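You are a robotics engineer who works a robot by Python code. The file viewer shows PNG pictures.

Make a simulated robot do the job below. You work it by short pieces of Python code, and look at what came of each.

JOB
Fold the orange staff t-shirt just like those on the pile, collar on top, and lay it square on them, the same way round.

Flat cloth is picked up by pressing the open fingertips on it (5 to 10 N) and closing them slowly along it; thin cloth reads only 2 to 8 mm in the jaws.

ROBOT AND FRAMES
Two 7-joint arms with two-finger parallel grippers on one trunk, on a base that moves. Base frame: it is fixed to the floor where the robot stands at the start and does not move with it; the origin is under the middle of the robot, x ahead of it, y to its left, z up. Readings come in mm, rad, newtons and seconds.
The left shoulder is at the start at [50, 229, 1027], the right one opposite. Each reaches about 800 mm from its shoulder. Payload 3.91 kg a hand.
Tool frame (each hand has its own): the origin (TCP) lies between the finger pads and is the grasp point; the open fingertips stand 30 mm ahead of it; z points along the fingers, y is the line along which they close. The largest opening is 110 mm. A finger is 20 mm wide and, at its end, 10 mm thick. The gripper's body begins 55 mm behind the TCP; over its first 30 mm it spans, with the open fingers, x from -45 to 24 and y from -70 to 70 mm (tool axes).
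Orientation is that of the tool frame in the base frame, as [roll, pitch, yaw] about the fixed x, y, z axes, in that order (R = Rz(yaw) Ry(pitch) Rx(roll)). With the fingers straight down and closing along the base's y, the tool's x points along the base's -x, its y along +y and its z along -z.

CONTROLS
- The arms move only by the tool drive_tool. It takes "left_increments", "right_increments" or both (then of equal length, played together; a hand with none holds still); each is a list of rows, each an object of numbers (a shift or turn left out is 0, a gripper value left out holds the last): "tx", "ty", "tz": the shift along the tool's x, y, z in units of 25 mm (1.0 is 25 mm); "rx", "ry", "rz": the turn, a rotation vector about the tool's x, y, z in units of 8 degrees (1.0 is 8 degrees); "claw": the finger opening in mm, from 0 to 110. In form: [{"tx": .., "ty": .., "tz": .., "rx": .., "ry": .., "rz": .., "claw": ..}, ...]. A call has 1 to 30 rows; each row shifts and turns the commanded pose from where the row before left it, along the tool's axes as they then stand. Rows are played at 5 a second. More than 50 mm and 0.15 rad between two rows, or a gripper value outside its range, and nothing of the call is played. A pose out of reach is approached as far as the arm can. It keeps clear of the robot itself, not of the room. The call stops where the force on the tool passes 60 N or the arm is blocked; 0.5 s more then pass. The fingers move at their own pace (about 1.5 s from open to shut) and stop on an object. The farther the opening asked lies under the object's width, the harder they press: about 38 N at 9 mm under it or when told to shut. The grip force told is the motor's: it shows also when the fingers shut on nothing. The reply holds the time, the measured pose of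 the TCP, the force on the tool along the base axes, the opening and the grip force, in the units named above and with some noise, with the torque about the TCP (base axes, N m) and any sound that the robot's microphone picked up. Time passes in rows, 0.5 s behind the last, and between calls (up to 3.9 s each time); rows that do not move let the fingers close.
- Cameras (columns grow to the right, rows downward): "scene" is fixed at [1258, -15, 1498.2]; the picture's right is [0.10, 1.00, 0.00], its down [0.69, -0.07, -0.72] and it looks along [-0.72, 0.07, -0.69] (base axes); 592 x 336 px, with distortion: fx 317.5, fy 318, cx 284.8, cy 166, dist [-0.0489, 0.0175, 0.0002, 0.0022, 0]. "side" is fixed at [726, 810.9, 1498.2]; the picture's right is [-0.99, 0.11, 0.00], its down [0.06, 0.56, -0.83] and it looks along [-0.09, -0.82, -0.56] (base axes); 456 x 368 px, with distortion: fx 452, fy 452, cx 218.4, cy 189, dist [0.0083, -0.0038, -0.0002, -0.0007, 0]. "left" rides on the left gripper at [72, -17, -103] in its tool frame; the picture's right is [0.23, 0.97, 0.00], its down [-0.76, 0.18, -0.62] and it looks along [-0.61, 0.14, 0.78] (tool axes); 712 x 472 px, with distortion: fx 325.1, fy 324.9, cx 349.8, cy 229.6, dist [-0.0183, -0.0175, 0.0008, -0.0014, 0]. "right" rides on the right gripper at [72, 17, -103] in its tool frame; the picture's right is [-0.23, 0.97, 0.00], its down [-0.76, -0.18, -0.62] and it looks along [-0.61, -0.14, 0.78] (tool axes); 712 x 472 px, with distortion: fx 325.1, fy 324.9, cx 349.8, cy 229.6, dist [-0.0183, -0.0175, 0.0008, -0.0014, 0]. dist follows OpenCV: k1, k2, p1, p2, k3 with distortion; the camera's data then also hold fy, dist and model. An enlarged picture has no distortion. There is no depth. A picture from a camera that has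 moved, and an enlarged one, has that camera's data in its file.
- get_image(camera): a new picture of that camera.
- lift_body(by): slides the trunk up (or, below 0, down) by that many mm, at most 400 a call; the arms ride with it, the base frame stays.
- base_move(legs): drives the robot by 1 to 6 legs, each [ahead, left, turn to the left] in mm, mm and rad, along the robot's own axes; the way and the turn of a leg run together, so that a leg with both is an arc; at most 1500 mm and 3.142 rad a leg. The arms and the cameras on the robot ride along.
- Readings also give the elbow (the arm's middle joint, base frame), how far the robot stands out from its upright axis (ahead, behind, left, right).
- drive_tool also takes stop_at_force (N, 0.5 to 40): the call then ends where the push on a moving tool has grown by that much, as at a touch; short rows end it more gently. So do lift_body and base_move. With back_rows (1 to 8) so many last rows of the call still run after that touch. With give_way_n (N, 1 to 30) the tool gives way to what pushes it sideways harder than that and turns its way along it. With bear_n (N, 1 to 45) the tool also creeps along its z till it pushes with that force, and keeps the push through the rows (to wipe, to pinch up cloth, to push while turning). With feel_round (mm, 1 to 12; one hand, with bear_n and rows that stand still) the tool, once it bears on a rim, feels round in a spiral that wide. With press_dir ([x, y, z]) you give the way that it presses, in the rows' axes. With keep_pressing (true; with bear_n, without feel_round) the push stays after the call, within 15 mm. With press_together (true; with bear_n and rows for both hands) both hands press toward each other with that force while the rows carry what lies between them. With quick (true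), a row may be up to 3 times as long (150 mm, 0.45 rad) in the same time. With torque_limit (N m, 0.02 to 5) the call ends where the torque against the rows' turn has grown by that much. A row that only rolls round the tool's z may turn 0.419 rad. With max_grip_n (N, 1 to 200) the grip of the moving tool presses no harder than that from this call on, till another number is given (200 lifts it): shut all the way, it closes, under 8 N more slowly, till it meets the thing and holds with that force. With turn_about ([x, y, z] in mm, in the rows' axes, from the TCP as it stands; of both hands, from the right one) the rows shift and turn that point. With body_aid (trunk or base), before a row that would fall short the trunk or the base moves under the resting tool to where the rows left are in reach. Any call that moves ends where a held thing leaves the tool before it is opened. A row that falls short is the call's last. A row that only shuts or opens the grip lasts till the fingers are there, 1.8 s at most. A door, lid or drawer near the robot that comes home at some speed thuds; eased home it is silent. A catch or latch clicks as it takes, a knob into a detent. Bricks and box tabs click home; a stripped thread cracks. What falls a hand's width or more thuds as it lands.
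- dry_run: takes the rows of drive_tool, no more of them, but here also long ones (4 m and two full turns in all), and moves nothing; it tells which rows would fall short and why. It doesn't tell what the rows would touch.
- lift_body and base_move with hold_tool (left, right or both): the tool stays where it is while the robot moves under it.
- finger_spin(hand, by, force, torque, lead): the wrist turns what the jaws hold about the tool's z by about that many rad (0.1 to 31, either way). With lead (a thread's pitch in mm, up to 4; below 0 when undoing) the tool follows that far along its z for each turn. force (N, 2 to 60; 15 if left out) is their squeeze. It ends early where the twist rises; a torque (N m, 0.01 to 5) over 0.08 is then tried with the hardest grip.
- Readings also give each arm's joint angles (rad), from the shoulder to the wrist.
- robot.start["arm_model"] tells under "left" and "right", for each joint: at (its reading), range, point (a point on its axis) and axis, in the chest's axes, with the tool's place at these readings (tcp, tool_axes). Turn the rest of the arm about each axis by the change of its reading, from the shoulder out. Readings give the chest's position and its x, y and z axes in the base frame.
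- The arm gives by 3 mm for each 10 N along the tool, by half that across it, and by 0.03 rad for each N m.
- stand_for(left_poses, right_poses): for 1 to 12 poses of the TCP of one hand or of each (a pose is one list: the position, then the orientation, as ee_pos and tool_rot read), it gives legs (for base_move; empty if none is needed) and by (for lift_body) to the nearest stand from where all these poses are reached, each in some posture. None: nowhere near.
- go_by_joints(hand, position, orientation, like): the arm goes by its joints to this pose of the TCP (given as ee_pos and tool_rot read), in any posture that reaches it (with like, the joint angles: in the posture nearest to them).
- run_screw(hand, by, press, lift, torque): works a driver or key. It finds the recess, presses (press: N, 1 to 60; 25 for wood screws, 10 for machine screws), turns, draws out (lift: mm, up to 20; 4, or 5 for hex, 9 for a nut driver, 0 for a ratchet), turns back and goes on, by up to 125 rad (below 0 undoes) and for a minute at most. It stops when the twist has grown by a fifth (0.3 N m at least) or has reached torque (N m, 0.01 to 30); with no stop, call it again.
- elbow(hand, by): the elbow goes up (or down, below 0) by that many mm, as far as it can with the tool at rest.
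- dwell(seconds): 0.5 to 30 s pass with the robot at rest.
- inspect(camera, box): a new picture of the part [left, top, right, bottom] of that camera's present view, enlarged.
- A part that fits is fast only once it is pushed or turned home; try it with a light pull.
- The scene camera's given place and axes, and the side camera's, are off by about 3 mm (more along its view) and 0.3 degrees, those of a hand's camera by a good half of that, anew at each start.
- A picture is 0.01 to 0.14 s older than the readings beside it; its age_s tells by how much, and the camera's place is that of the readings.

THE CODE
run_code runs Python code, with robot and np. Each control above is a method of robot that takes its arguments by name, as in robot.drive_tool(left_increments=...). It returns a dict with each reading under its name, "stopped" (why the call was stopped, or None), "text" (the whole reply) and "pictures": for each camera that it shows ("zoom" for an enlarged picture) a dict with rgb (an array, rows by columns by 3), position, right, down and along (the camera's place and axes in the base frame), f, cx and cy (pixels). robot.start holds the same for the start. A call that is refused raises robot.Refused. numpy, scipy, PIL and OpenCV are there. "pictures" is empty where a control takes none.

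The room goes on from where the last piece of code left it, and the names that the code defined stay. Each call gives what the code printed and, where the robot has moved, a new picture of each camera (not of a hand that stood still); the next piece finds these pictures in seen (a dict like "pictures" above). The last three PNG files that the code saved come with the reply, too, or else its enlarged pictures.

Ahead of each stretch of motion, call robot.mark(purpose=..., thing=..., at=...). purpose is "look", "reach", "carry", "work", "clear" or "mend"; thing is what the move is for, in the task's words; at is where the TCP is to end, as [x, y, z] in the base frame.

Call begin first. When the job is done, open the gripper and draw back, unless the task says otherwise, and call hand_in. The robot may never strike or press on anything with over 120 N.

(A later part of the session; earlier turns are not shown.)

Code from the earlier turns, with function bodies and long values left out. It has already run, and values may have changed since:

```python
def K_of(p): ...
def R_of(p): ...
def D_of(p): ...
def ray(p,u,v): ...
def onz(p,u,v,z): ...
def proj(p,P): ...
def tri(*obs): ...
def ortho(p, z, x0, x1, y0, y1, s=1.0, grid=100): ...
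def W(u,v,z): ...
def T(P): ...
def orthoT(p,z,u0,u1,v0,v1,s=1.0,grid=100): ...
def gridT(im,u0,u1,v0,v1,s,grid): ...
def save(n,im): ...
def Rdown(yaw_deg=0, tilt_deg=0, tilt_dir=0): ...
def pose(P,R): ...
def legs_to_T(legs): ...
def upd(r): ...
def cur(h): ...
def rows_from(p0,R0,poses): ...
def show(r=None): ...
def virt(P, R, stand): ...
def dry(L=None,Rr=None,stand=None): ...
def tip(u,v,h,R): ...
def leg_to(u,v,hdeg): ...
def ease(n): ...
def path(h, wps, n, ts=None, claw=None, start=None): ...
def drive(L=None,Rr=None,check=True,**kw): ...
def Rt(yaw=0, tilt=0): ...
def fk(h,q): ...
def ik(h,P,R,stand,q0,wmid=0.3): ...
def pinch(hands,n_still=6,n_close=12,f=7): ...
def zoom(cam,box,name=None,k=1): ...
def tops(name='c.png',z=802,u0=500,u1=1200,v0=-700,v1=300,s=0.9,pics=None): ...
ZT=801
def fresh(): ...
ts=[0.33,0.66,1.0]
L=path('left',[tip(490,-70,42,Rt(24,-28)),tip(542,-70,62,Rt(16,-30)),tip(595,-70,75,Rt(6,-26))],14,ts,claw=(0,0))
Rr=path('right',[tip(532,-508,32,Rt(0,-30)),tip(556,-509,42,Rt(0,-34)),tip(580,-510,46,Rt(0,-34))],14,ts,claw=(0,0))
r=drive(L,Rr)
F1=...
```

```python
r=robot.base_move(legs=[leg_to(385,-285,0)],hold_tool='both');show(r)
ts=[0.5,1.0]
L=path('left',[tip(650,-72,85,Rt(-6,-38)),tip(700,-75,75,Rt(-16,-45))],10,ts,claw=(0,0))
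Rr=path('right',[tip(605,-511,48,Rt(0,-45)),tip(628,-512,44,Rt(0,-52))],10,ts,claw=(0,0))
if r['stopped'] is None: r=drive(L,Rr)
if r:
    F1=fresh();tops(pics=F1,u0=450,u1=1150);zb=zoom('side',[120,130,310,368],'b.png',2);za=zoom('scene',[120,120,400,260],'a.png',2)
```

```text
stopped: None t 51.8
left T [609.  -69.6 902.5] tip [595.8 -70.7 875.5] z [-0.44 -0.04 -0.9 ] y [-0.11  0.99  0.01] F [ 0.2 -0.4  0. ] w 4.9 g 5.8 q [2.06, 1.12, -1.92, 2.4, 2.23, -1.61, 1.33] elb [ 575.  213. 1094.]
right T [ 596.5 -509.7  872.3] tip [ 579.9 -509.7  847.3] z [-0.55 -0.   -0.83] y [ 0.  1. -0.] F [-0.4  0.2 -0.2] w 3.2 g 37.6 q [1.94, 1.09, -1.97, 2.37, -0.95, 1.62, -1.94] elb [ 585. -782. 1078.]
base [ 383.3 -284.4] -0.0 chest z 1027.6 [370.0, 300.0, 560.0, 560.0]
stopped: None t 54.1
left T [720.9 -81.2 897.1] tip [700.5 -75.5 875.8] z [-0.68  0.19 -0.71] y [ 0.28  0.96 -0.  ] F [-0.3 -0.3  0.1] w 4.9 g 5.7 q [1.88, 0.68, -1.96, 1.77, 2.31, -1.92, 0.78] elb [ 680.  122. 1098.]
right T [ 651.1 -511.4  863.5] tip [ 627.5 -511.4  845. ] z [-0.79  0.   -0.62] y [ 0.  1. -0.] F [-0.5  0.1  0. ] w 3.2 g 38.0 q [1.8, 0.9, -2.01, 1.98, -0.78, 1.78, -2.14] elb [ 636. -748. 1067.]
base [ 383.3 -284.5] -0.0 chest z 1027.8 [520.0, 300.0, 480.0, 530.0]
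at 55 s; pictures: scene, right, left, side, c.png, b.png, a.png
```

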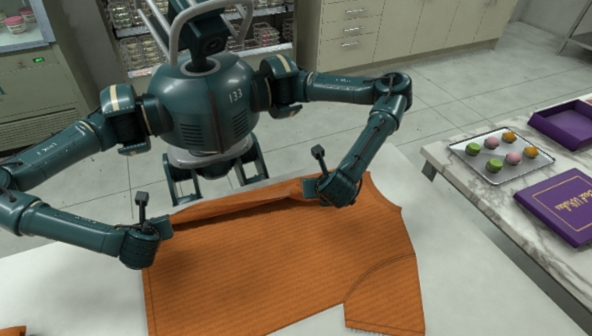

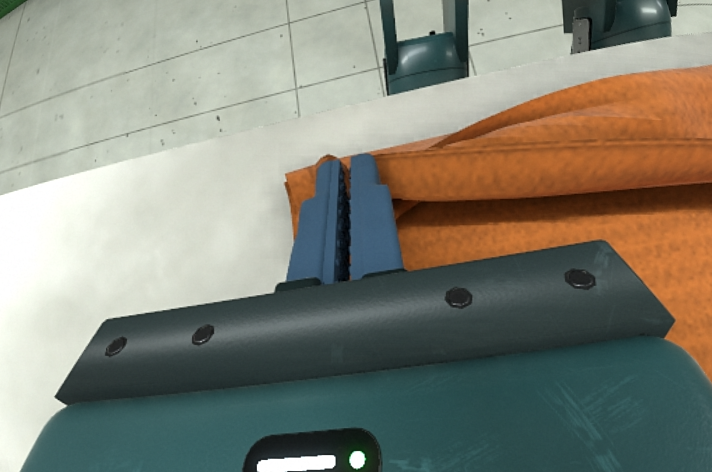

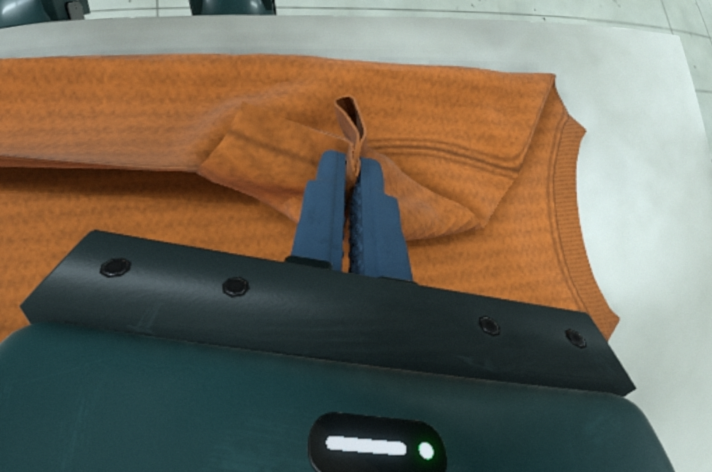

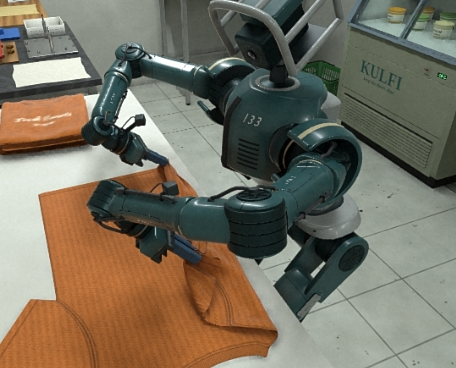

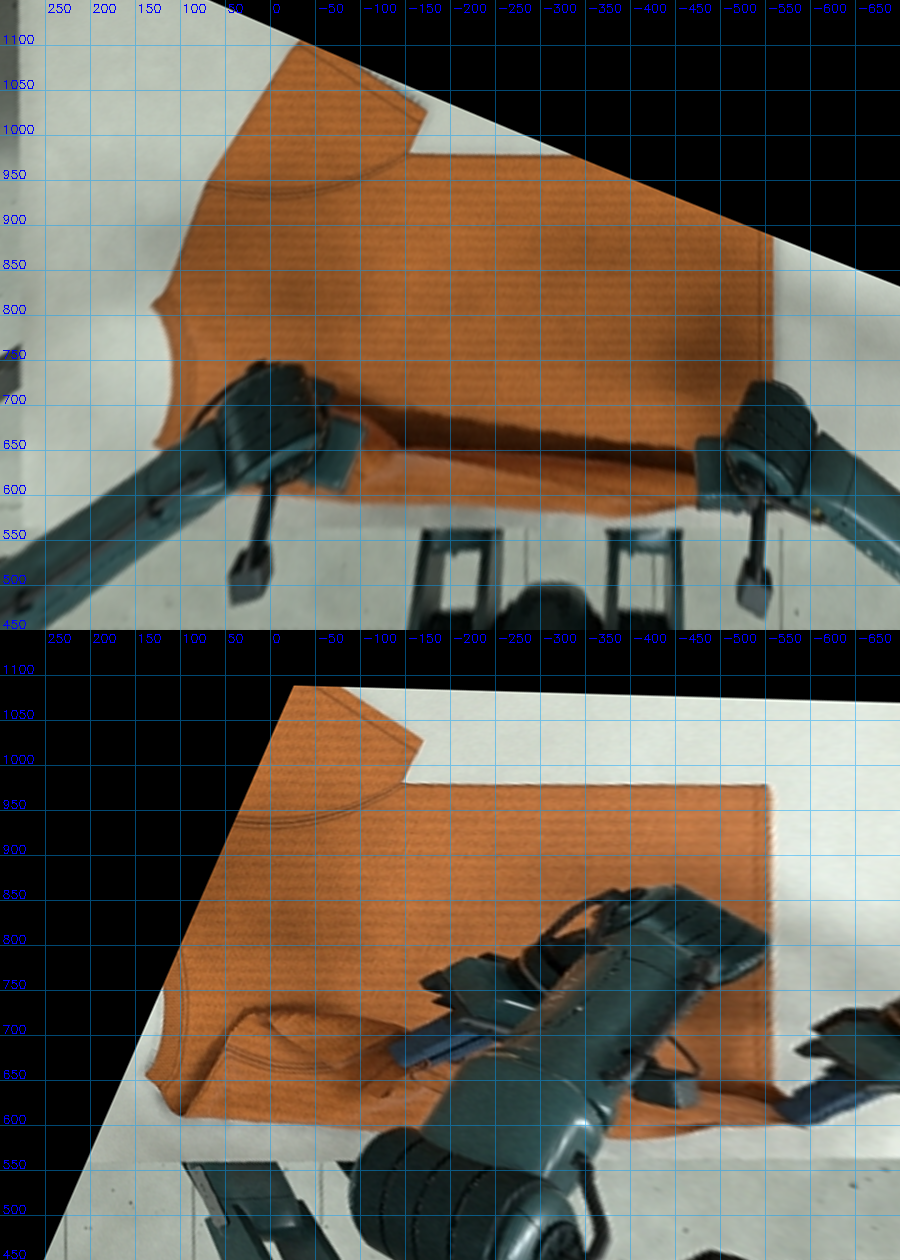

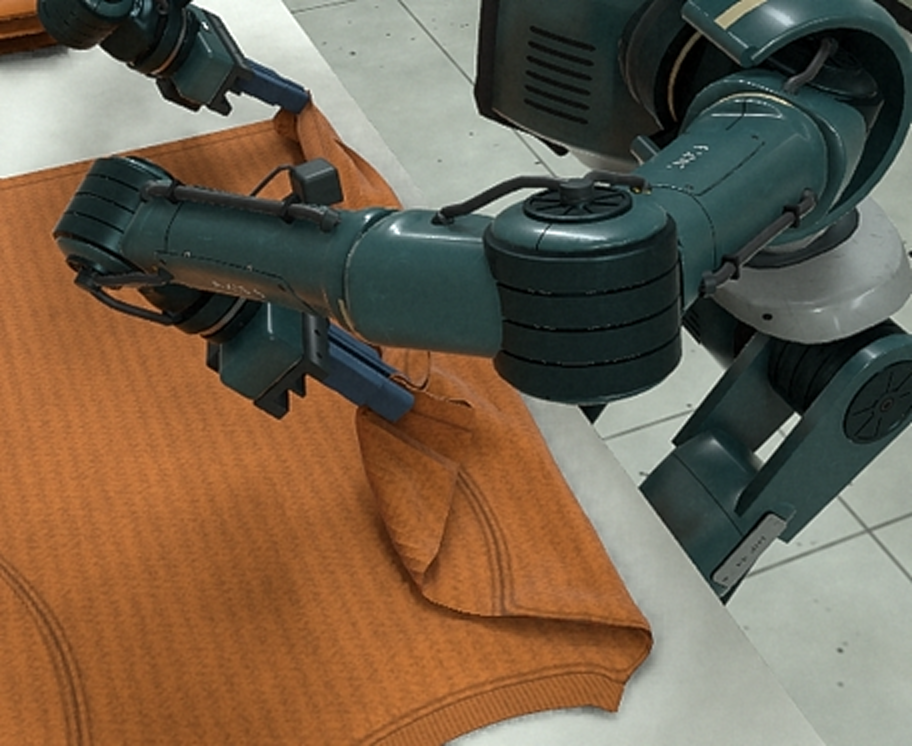

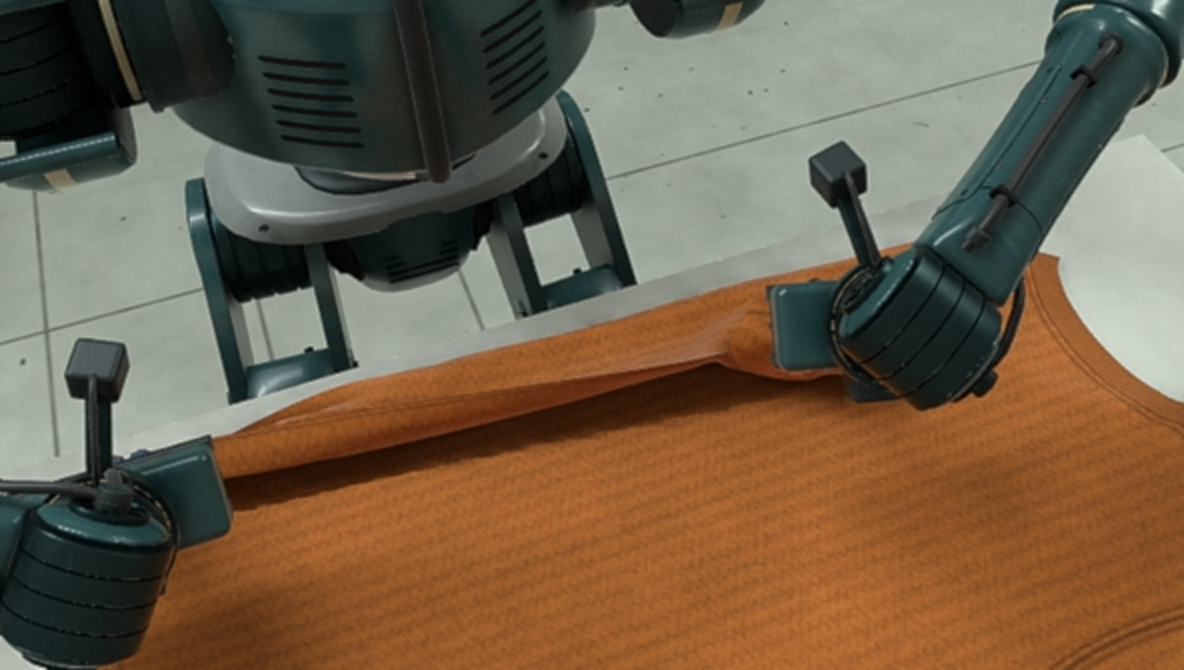

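```python
a=orthoT(seen['left'],808,520,860,-620,200,1.3,50);b=orthoT(seen['right'],808,520,860,-620,200,1.3,50);save('a.png',np.vstack([a,b]))
zoom('right',[250,60,712,300],'b.png',1.5)
```

```text
at 55 s; pictures: a.png, b.png
```

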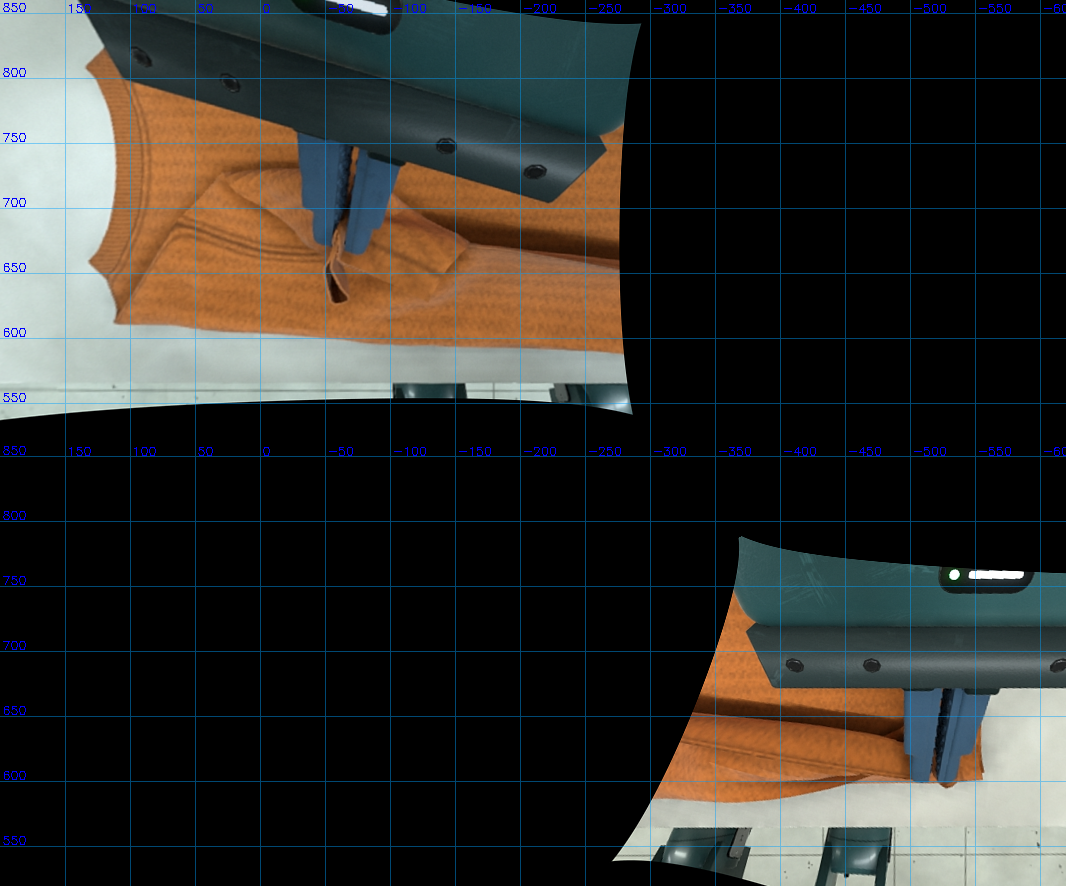

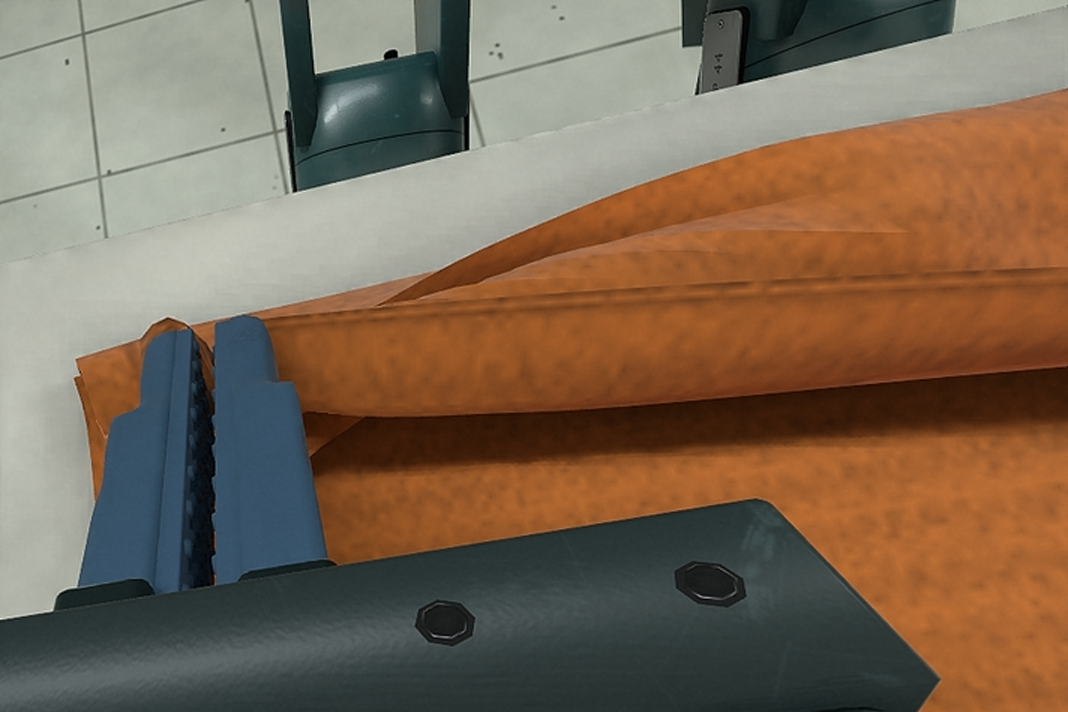

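```python
L=path('left',[tip(724,-68,26,Rt(-18,-46))],7,claw=(0,0));Rr=path('right',[tip(652,-508,22,Rt(0,-60))],7,claw=(0,0))
r=drive(L,Rr)
if r:
    robot.mark(purpose='clear',thing='near flap of the orange t-shirt',at=W(850,-70,ZT+150).tolist())
    r=robot.drive_tool(left_increments=[dict(claw=45.)],right_increments=[dict(claw=45.)]);show(r)
    ts=[0.35,1.0]
    L=path('left',[tip(765,-72,62,Rt(-18,-40)),tip(900,-80,110,Rt(-10,0))],12,ts,claw=(45,50));Rr=path('right',[tip(695,-508,55,Rt(0,-50)),tip(850,-515,110,Rt(0,0))],12,ts,claw=(45,50))
    r=drive(L,Rr)
    F1=fresh();tops(pics=F1,u0=450,u1=1150)
    a=orthoT(seen['left'],808,520,1000,-620,200,1.1,50);b=orthoT(seen['right'],808,520,1000,-620,200,1.1,50);save('a.png',np.vstack([a,b]))
```

```text
stopped: None t 56.6
left T [743.8 -74.4 848.6] tip [723.4 -67.8 827.7] z [-0.68  0.22 -0.7 ] y [0.31 0.95 0.  ] F [-0.  -0.8  0.4] w 4.9 g 6.1 q [1.77, 0.62, -1.99, 1.65, 2.19, -1.9, 0.66] elb [ 695.  109. 1071.]
right T [ 678.4 -508.7  837.5] tip [ 652.4 -508.7  822.7] z [-0.87 -0.   -0.49] y [-0.  1.  0.] F [-1.1  0.   1.3] w 3.2 g 37.7 q [1.68, 0.79, -2.03, 1.76, -0.74, 1.86, -2.24] elb [ 665. -723. 1044.]
base [ 383.3 -284.4] -0.0 chest z 1027.8 [540.0, 300.0, 470.0, 500.0]
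stopped: None t 57.6
left T [744.2 -73.5 848.2] tip [723.6 -66.8 827.5] z [-0.69  0.22 -0.69] y [0.31 0.95 0.  ] F [-0.3 -0.4  0.2] w 44.8 g 0.0 q [1.76, 0.62, -1.99, 1.64, 2.2, -1.91, 0.66] elb [ 696.  108. 1070.]
right T [ 678.2 -508.8  837.8] tip [ 652.1 -508.8  823. ] z [-0.87 -0.   -0.49] y [-0.  1.  0.] F [-0.8 -0.3  0.3] w 44.8 g 0.0 q [1.68, 0.79, -2.02, 1.76, -0.74, 1.86, -2.24] elb [ 665. -723. 1044.]
base [ 383.3 -284.4] -0.0 chest z 1027.8 [540.0, 300.0, 460.0, 510.0]
stopped: None t 60.5
left T [899.7 -81.3 942.1] tip [900.  -81.3 912.1] z [ 0.01  0.   -1.  ] y [0.18 0.98 0.  ] F [-0.4  0.  -0.2] w 50.8 g 0.1 q [2.02, 0.65, -1.92, 1.5, 1.92, -1.54, 0.6] elb [ 671.  116. 1134.]
right T [ 849.6 -515.   941.7] tip [ 849.6 -515.2  911.7] z [-0.   -0.01 -1.  ] y [ 0.    1.   -0.01] F [-0.3 -0.3 -0.4] w 50.8 g 0.0 q [2.02, 0.82, -1.85, 1.72, -1.26, 1.59, -2.28] elb [ 640. -729. 1122.]
base [ 383.3 -284.4] -0.0 chest z 1028.7 [560.0, 300.0, 470.0, 510.0]
at 60 s; pictures: scene, right, left, side, c.png, a.png
```

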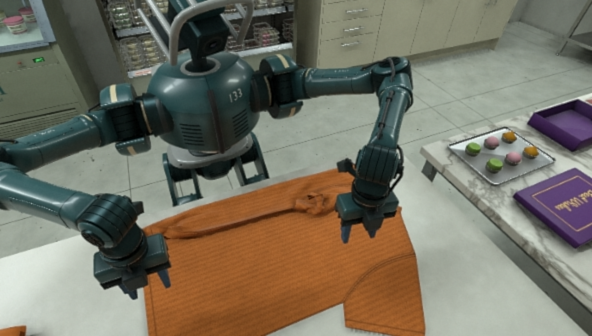

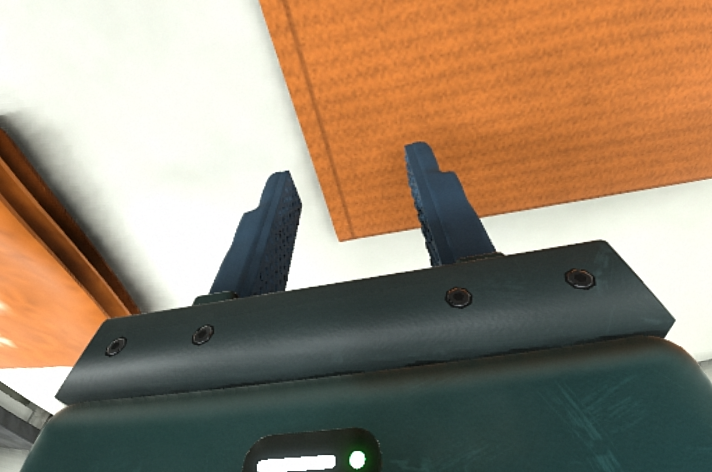

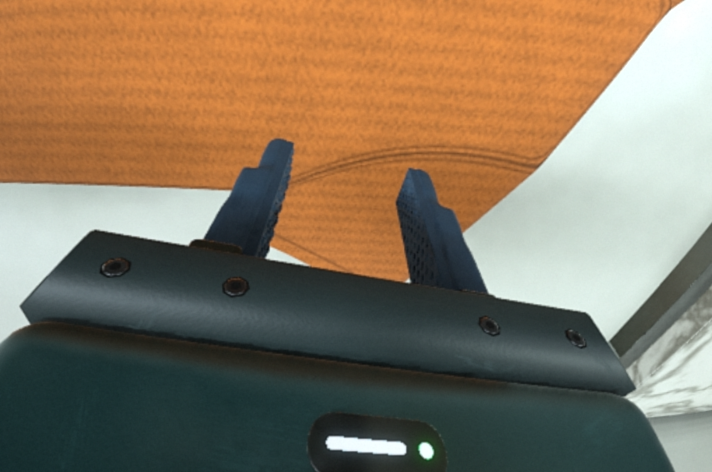

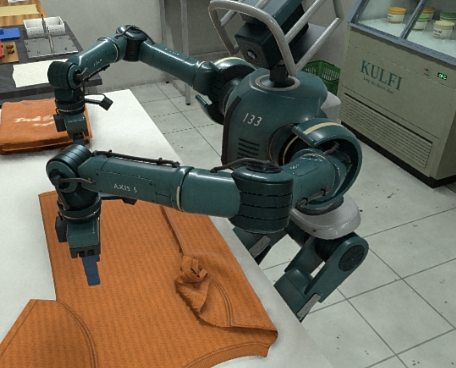

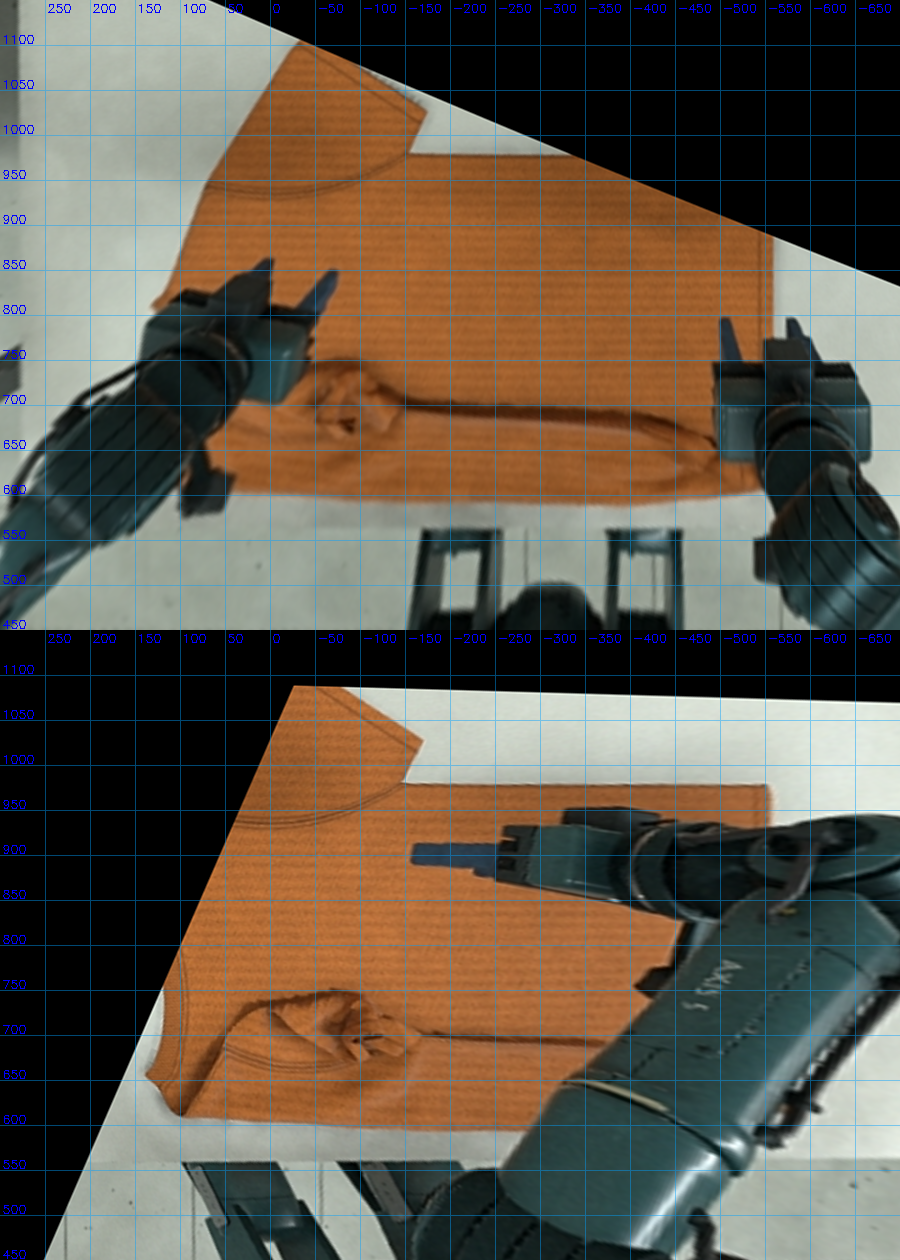

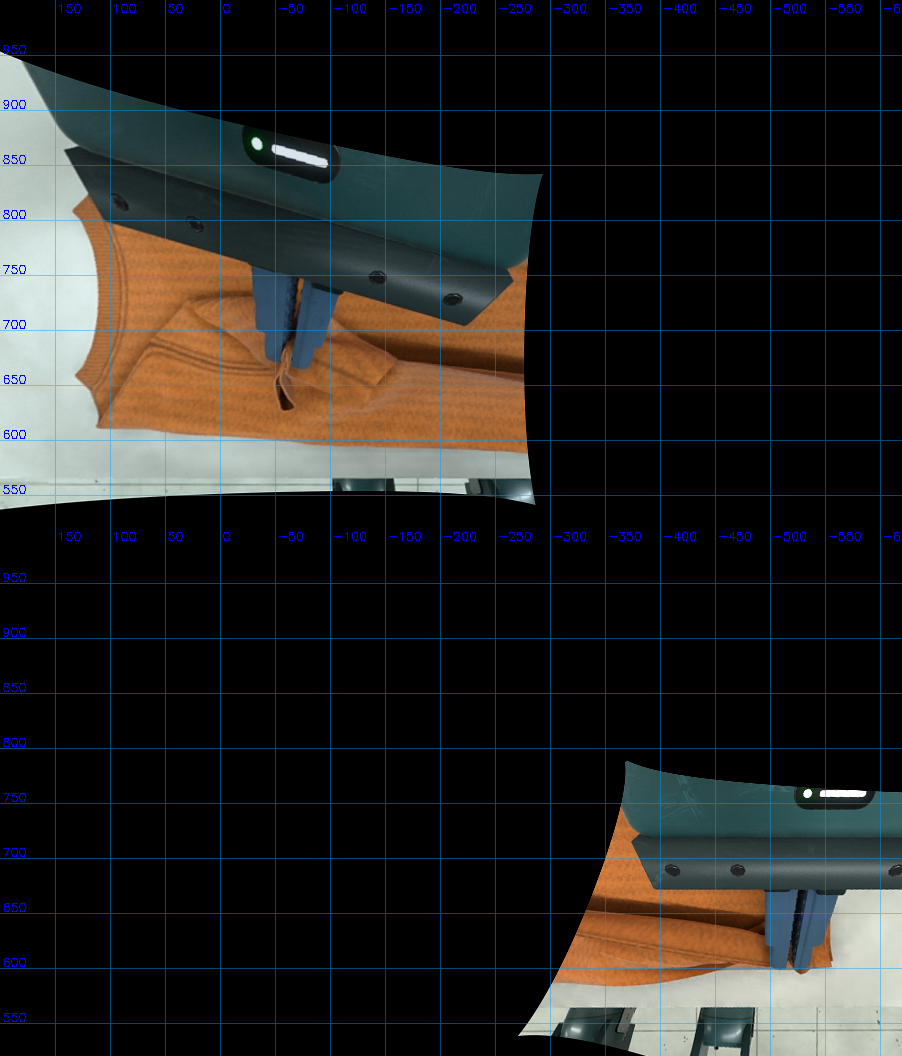

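```python
za=zoom('scene',[270,170,370,230],'a.png',2);zb=zoom('side',[160,240,290,350],'b.png',2);zc=zoom('scene',[130,195,250,265],'c.png',2)
```

```text
at 60 s; pictures: a.png, b.png, c.png
```

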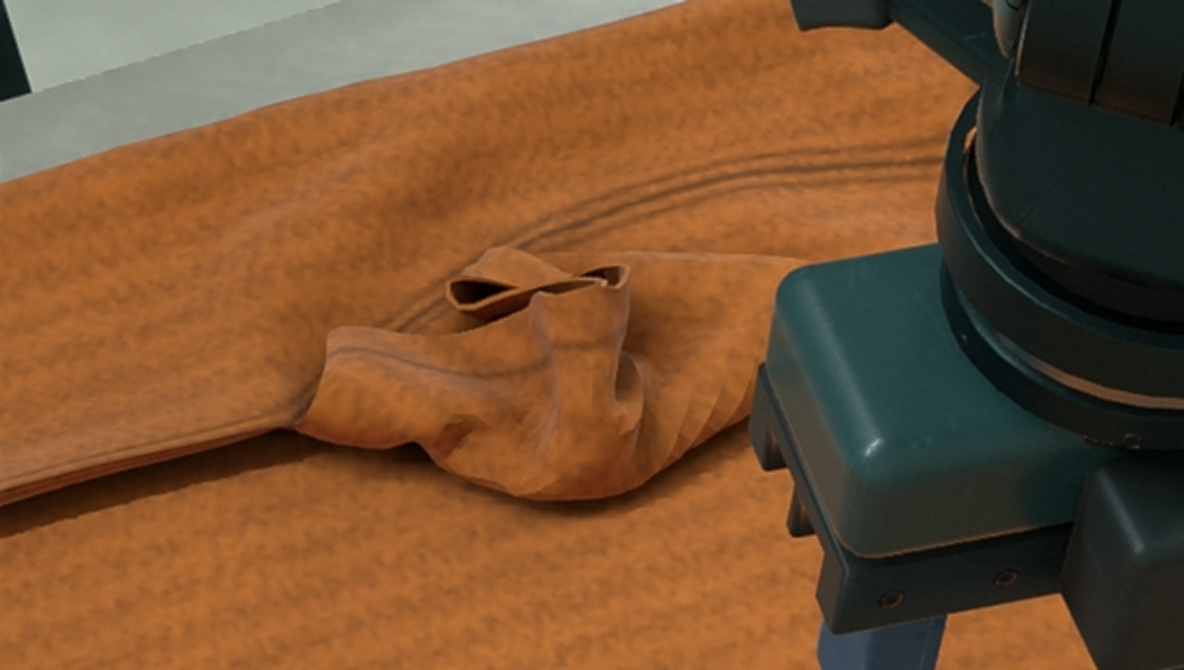

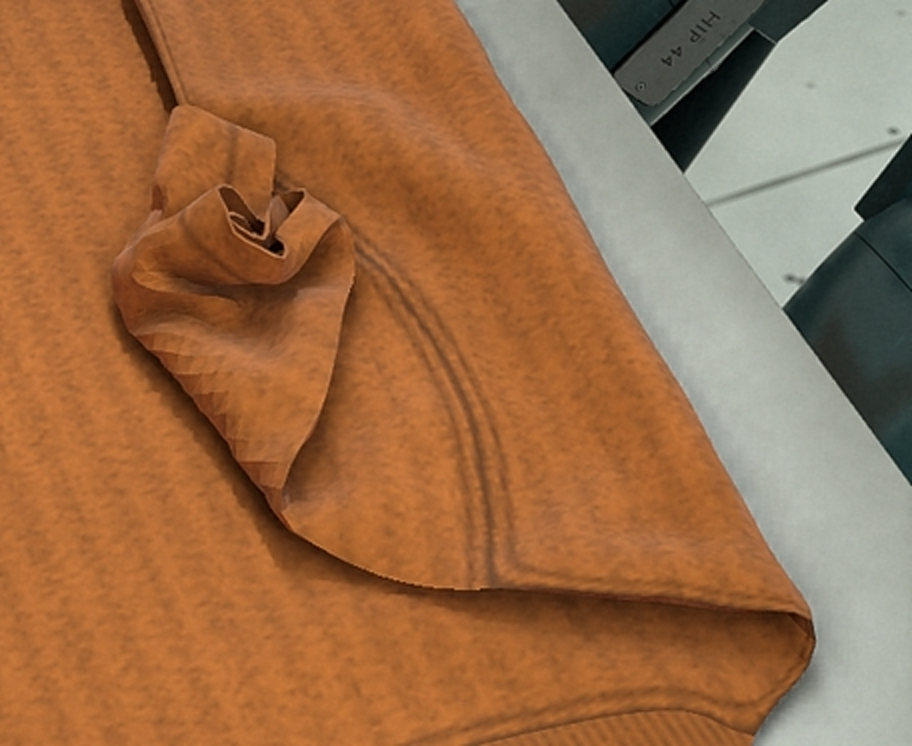

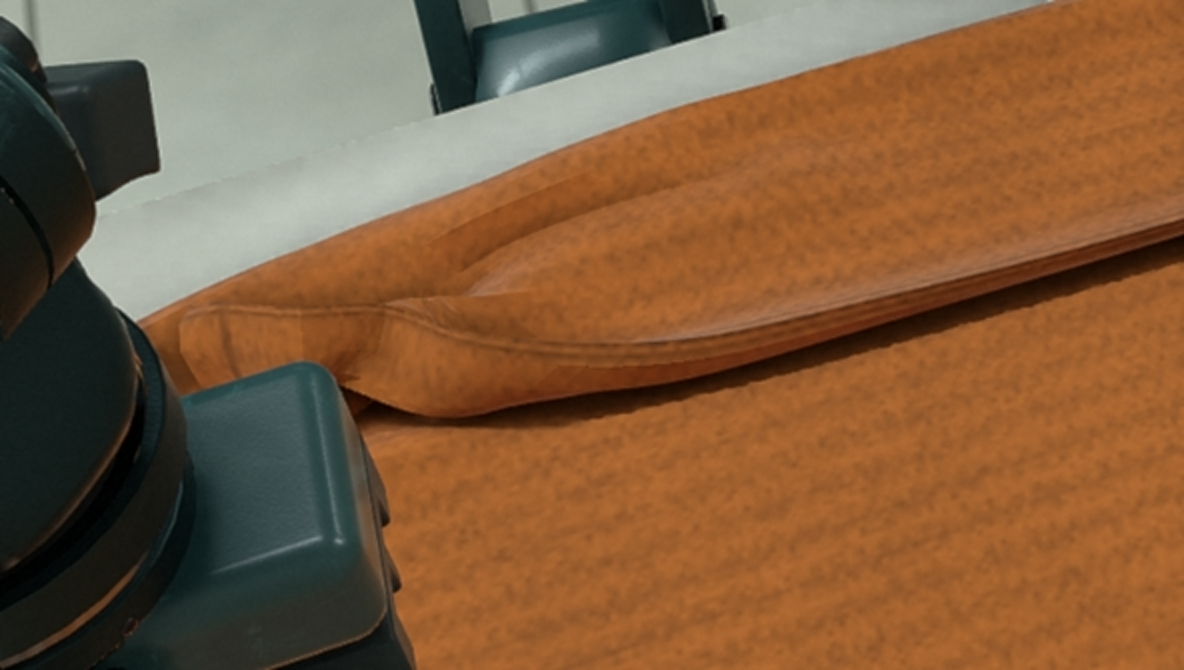

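```python
def tz(A,a,B,b,k=2):
    X,e=tri((A,a[0]/k,a[1]/k),(B,b[0]/k,b[1]/k));t=T(X);t[2]-=ZT;return t.round(1),e
for n,a,b in [('pleatA',(538,294),(228,186)),('pleatB',(622,270),(272,252)),('Cloop',(452,285),(298,190)),('C2',(497,248),(345,218)),('D',(332,328),(272,140)),('E',(295,428),(177,105)),('nose',(570,490),(115,280))]:
    print(n,tz(za,a,zb,b))
```

```text
pleatA (array([710. , -88. ,  37.1]), [0.2, 0.2])
pleatB (array([705.9, -62.4,  30.7]), [0.5, 0.5])
Cloop (array([683.6, -97.7,  16.6]), [0.3, 0.3])
C2 (array([675. , -81.1,  15.3]), [1.0, 1.0])
D (array([ 680.1, -129. ,   10. ]), [0.1, 0.1])
E (array([ 705.9, -151.8,   13.5]), [2.0, 2.0])
nose (array([745.8, -94.8,   5.3]), [0.0, 0.0])
at 60 s; pictures: none, as the robot has not moved
```

```python
robot.mark(purpose='mend',thing='bunched near sleeve and curled hem corner of the orange t-shirt',at=W(660,-95,ZT+45).tolist())
ts=[0.6,1.0]
L=path('left',[tip(720,-92,85,Rt(-4,-14)),tip(652,-95,50,Rt(0,-22))],10,ts,claw=(50,36));Rr=path('right',[tip(680,-512,80,Rt(0,-16)),tip(606,-510,48,Rt(0,-27))],10,ts,claw=(50,30))
r=drive(L,Rr)
HL=robot.get_image(camera='left')['pictures']['left'];HR=robot.get_image(camera='right')['pictures']['right']
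zr=zoom('right',[230,100,560,320],'a.png',1.5);zl=zoom('left',[200,100,530,320],'b.png',1.5)
```

```text
stopped: None t 63.1
left T [662.4 -95.2 878.9] tip [651.1 -95.4 851.1] z [-0.38 -0.01 -0.93] y [-0.01  1.   -0.  ] F [0.1 0.2 0.6] w 34.8 g 0.0 q [2.06, 0.92, -2.02, 2.24, 2.14, -1.49, 1.19] elb [ 621.  177. 1115.]
right T [ 619.4 -509.5  875. ] tip [ 605.9 -509.4  848.2] z [-0.45  0.   -0.89] y [0. 1. 0.] F [-0.3 -0.1 -0.2] w 29.7 g 0.1 q [1.98, 1.09, -1.95, 2.36, -1.01, 1.6, -1.95] elb [ 583. -782. 1084.]
base [ 383.3 -284.4] -0.0 chest z 1028.1 [400.0, 300.0, 530.0, 560.0]
at 63 s; pictures: scene, right, left, side, a.png, b.png
```

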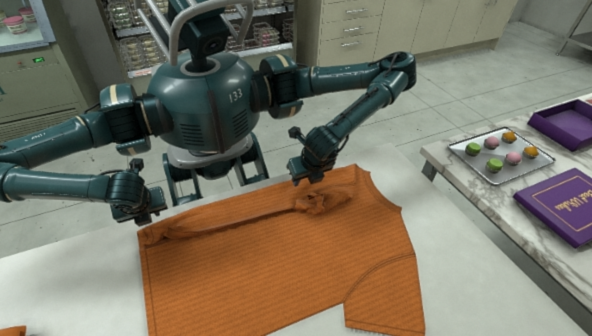

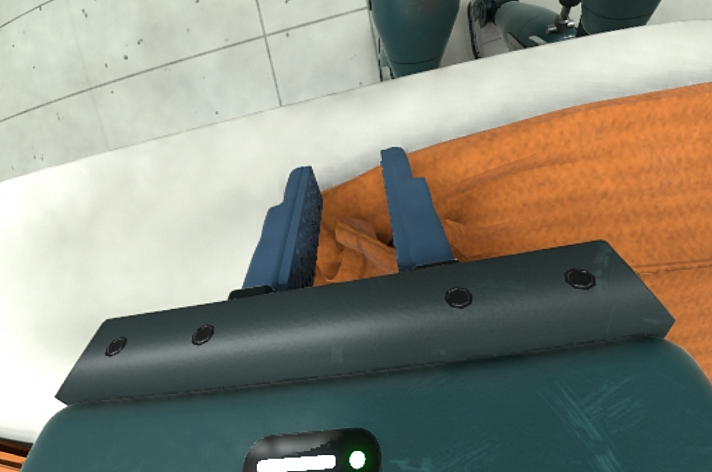

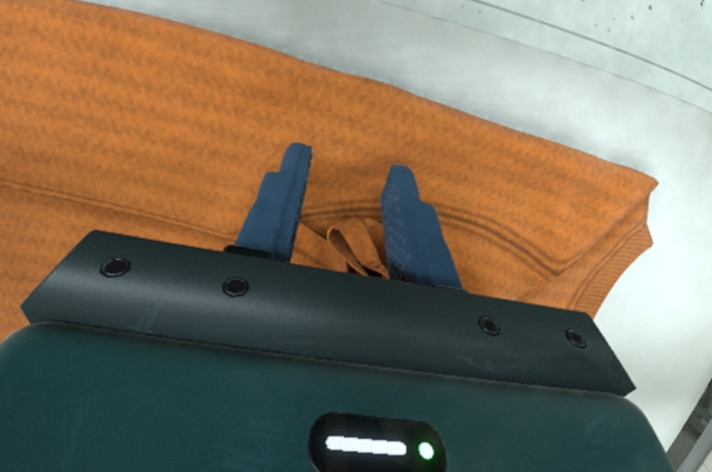

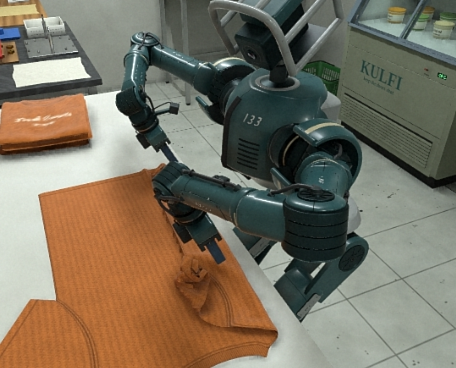

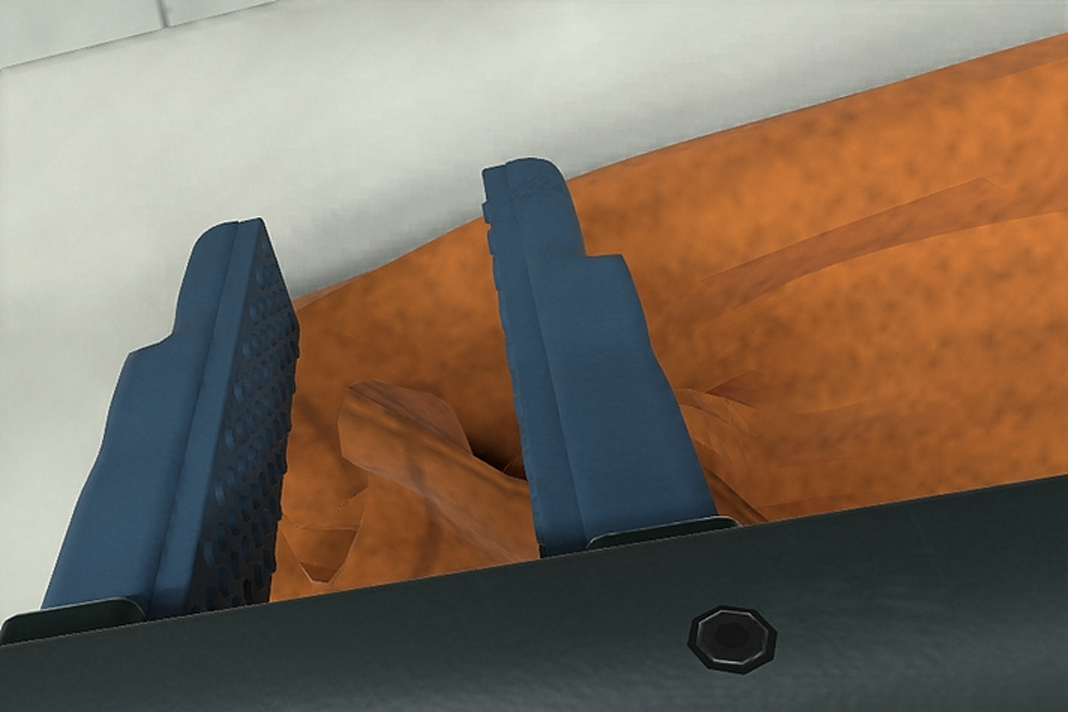

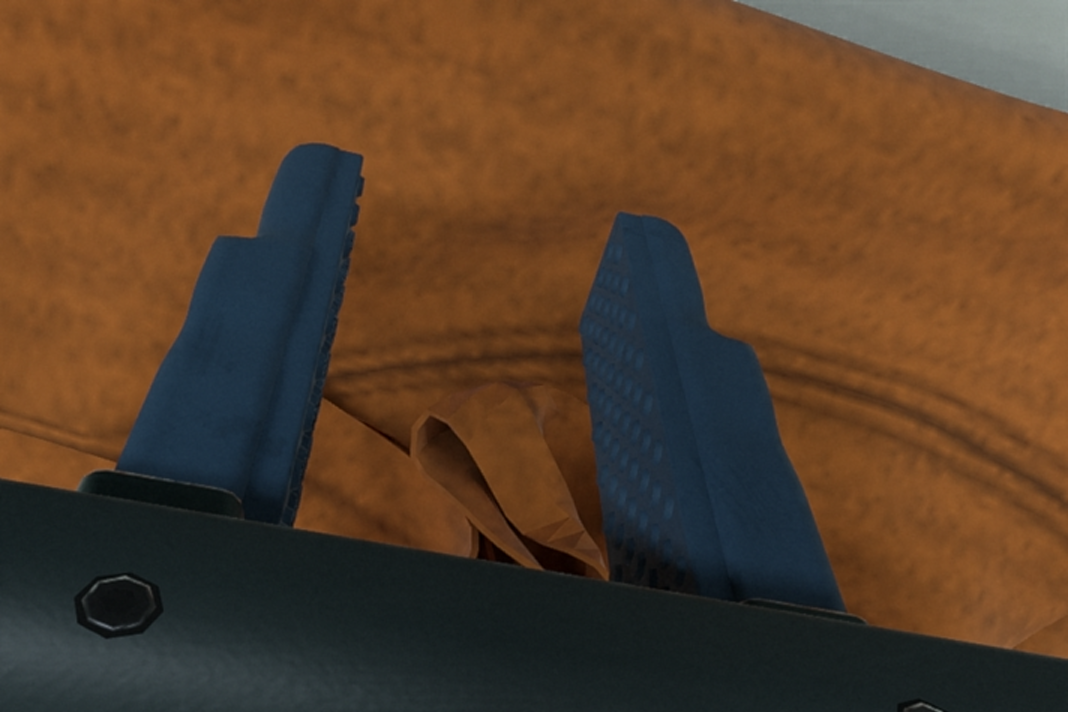

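```python
zc=zoom('scene',[125,205,215,256],'a.png',2)
zd=zoom('side',[120,140,200,200],'b.png',2)
a=orthoT(HR,812,560,760,-600,-350,3,25);b=orthoT(zc,812,560,760,-600,-350,3,25);save('c.png',np.hstack([a,b]))
```

```text
at 63 s; pictures: a.png, b.png, c.png
```

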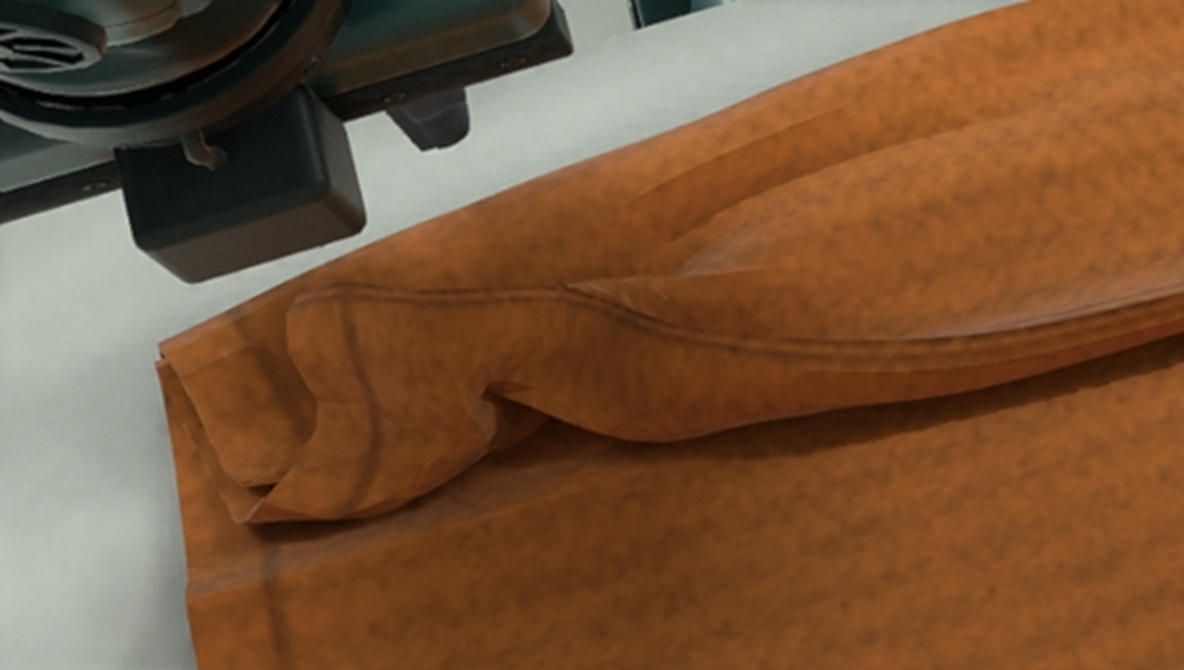

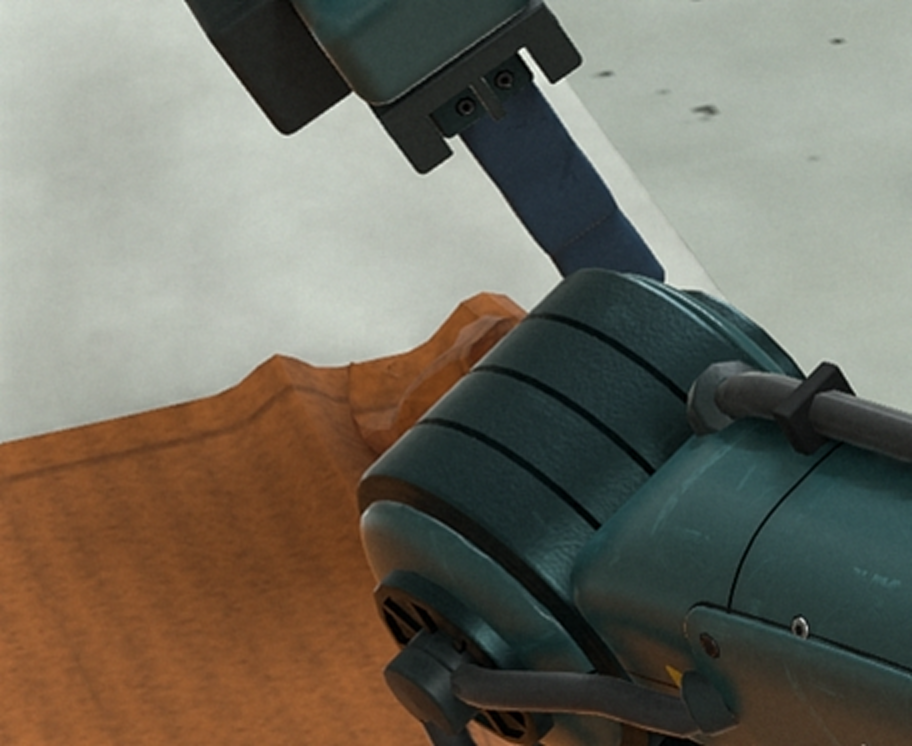

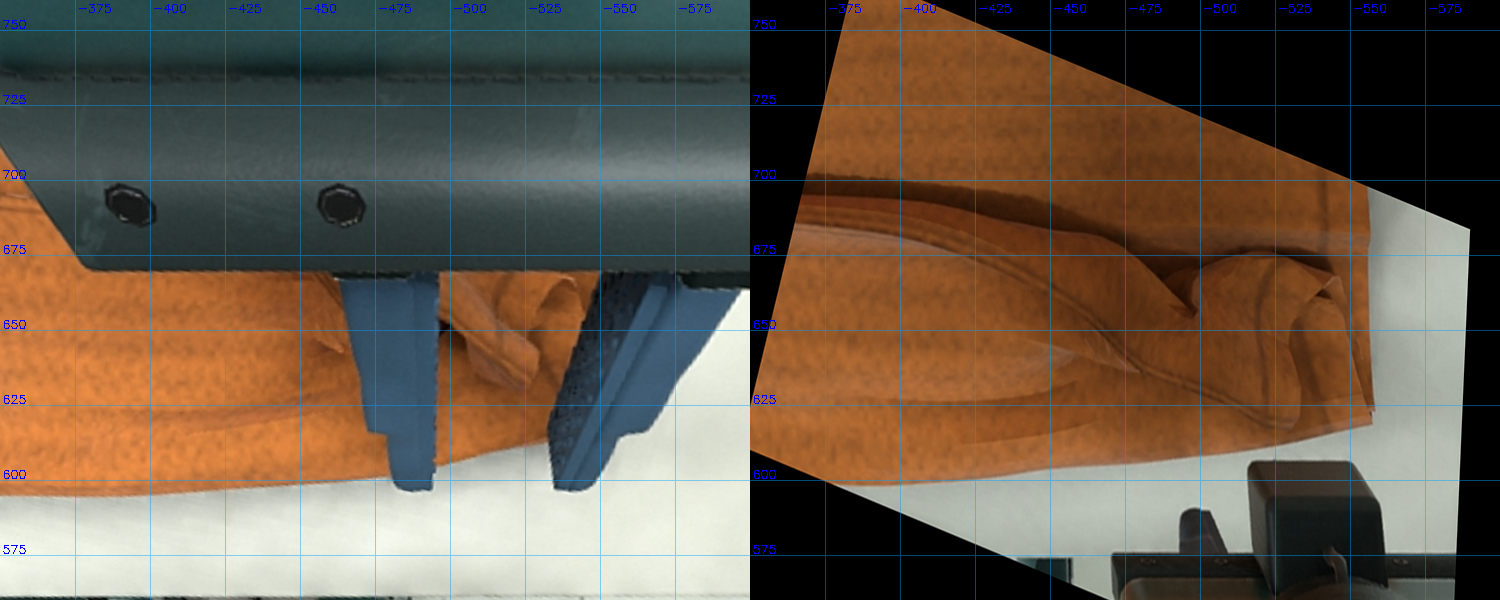

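```python
ts=[0.16,0.5,0.82,1.0]
L=path('left',[tip(660,-93,18,Rt(0,-22)),tip(745,-88,15,Rt(0,-16)),tip(840,-80,11,Rt(0,-12)),tip(885,-80,70,Rt(0,-5))],26,ts,claw=(36,36))
Rr=path('right',[tip(622,-505,21,Rt(0,-26)),tip(675,-510,14,Rt(0,-22)),tip(735,-515,11,Rt(0,-16)),tip(800,-520,75,Rt(0,-5))],26,ts,claw=(28,28))
r=drive(L,Rr)
za=zoom('scene',[130,170,380,311],'a.png',2);zb=zoom('side',[130,220,290,350],'b.png',2)
```

```text
stopped: None t 68.8
left T [887.9 -80.5 901.5] tip [885.2 -80.5 871.6] z [-0.09 -0.   -1.  ] y [-0.  1. -0.] F [-0.1  0.  -0.1] w 34.8 g 0.0 q [1.98, 0.64, -1.99, 1.5, 1.97, -1.5, 0.76] elb [ 678.  114. 1124.]
right T [ 804.1 -520.1  905.5] tip [ 801.3 -520.1  875.6] z [-0.09 -0.   -1.  ] y [-0.  1. -0.] F [-0.6 -0.1 -0.2] w 26.7 g 0.1 q [2.0, 0.9, -1.9, 1.88, -1.24, 1.57, -2.22] elb [ 625. -747. 1108.]
base [ 383.3 -284.4] -0.0 chest z 1027.3 [570.0, 300.0, 470.0, 530.0]
at 69 s; pictures: scene, right, left, side, a.png, b.png
```

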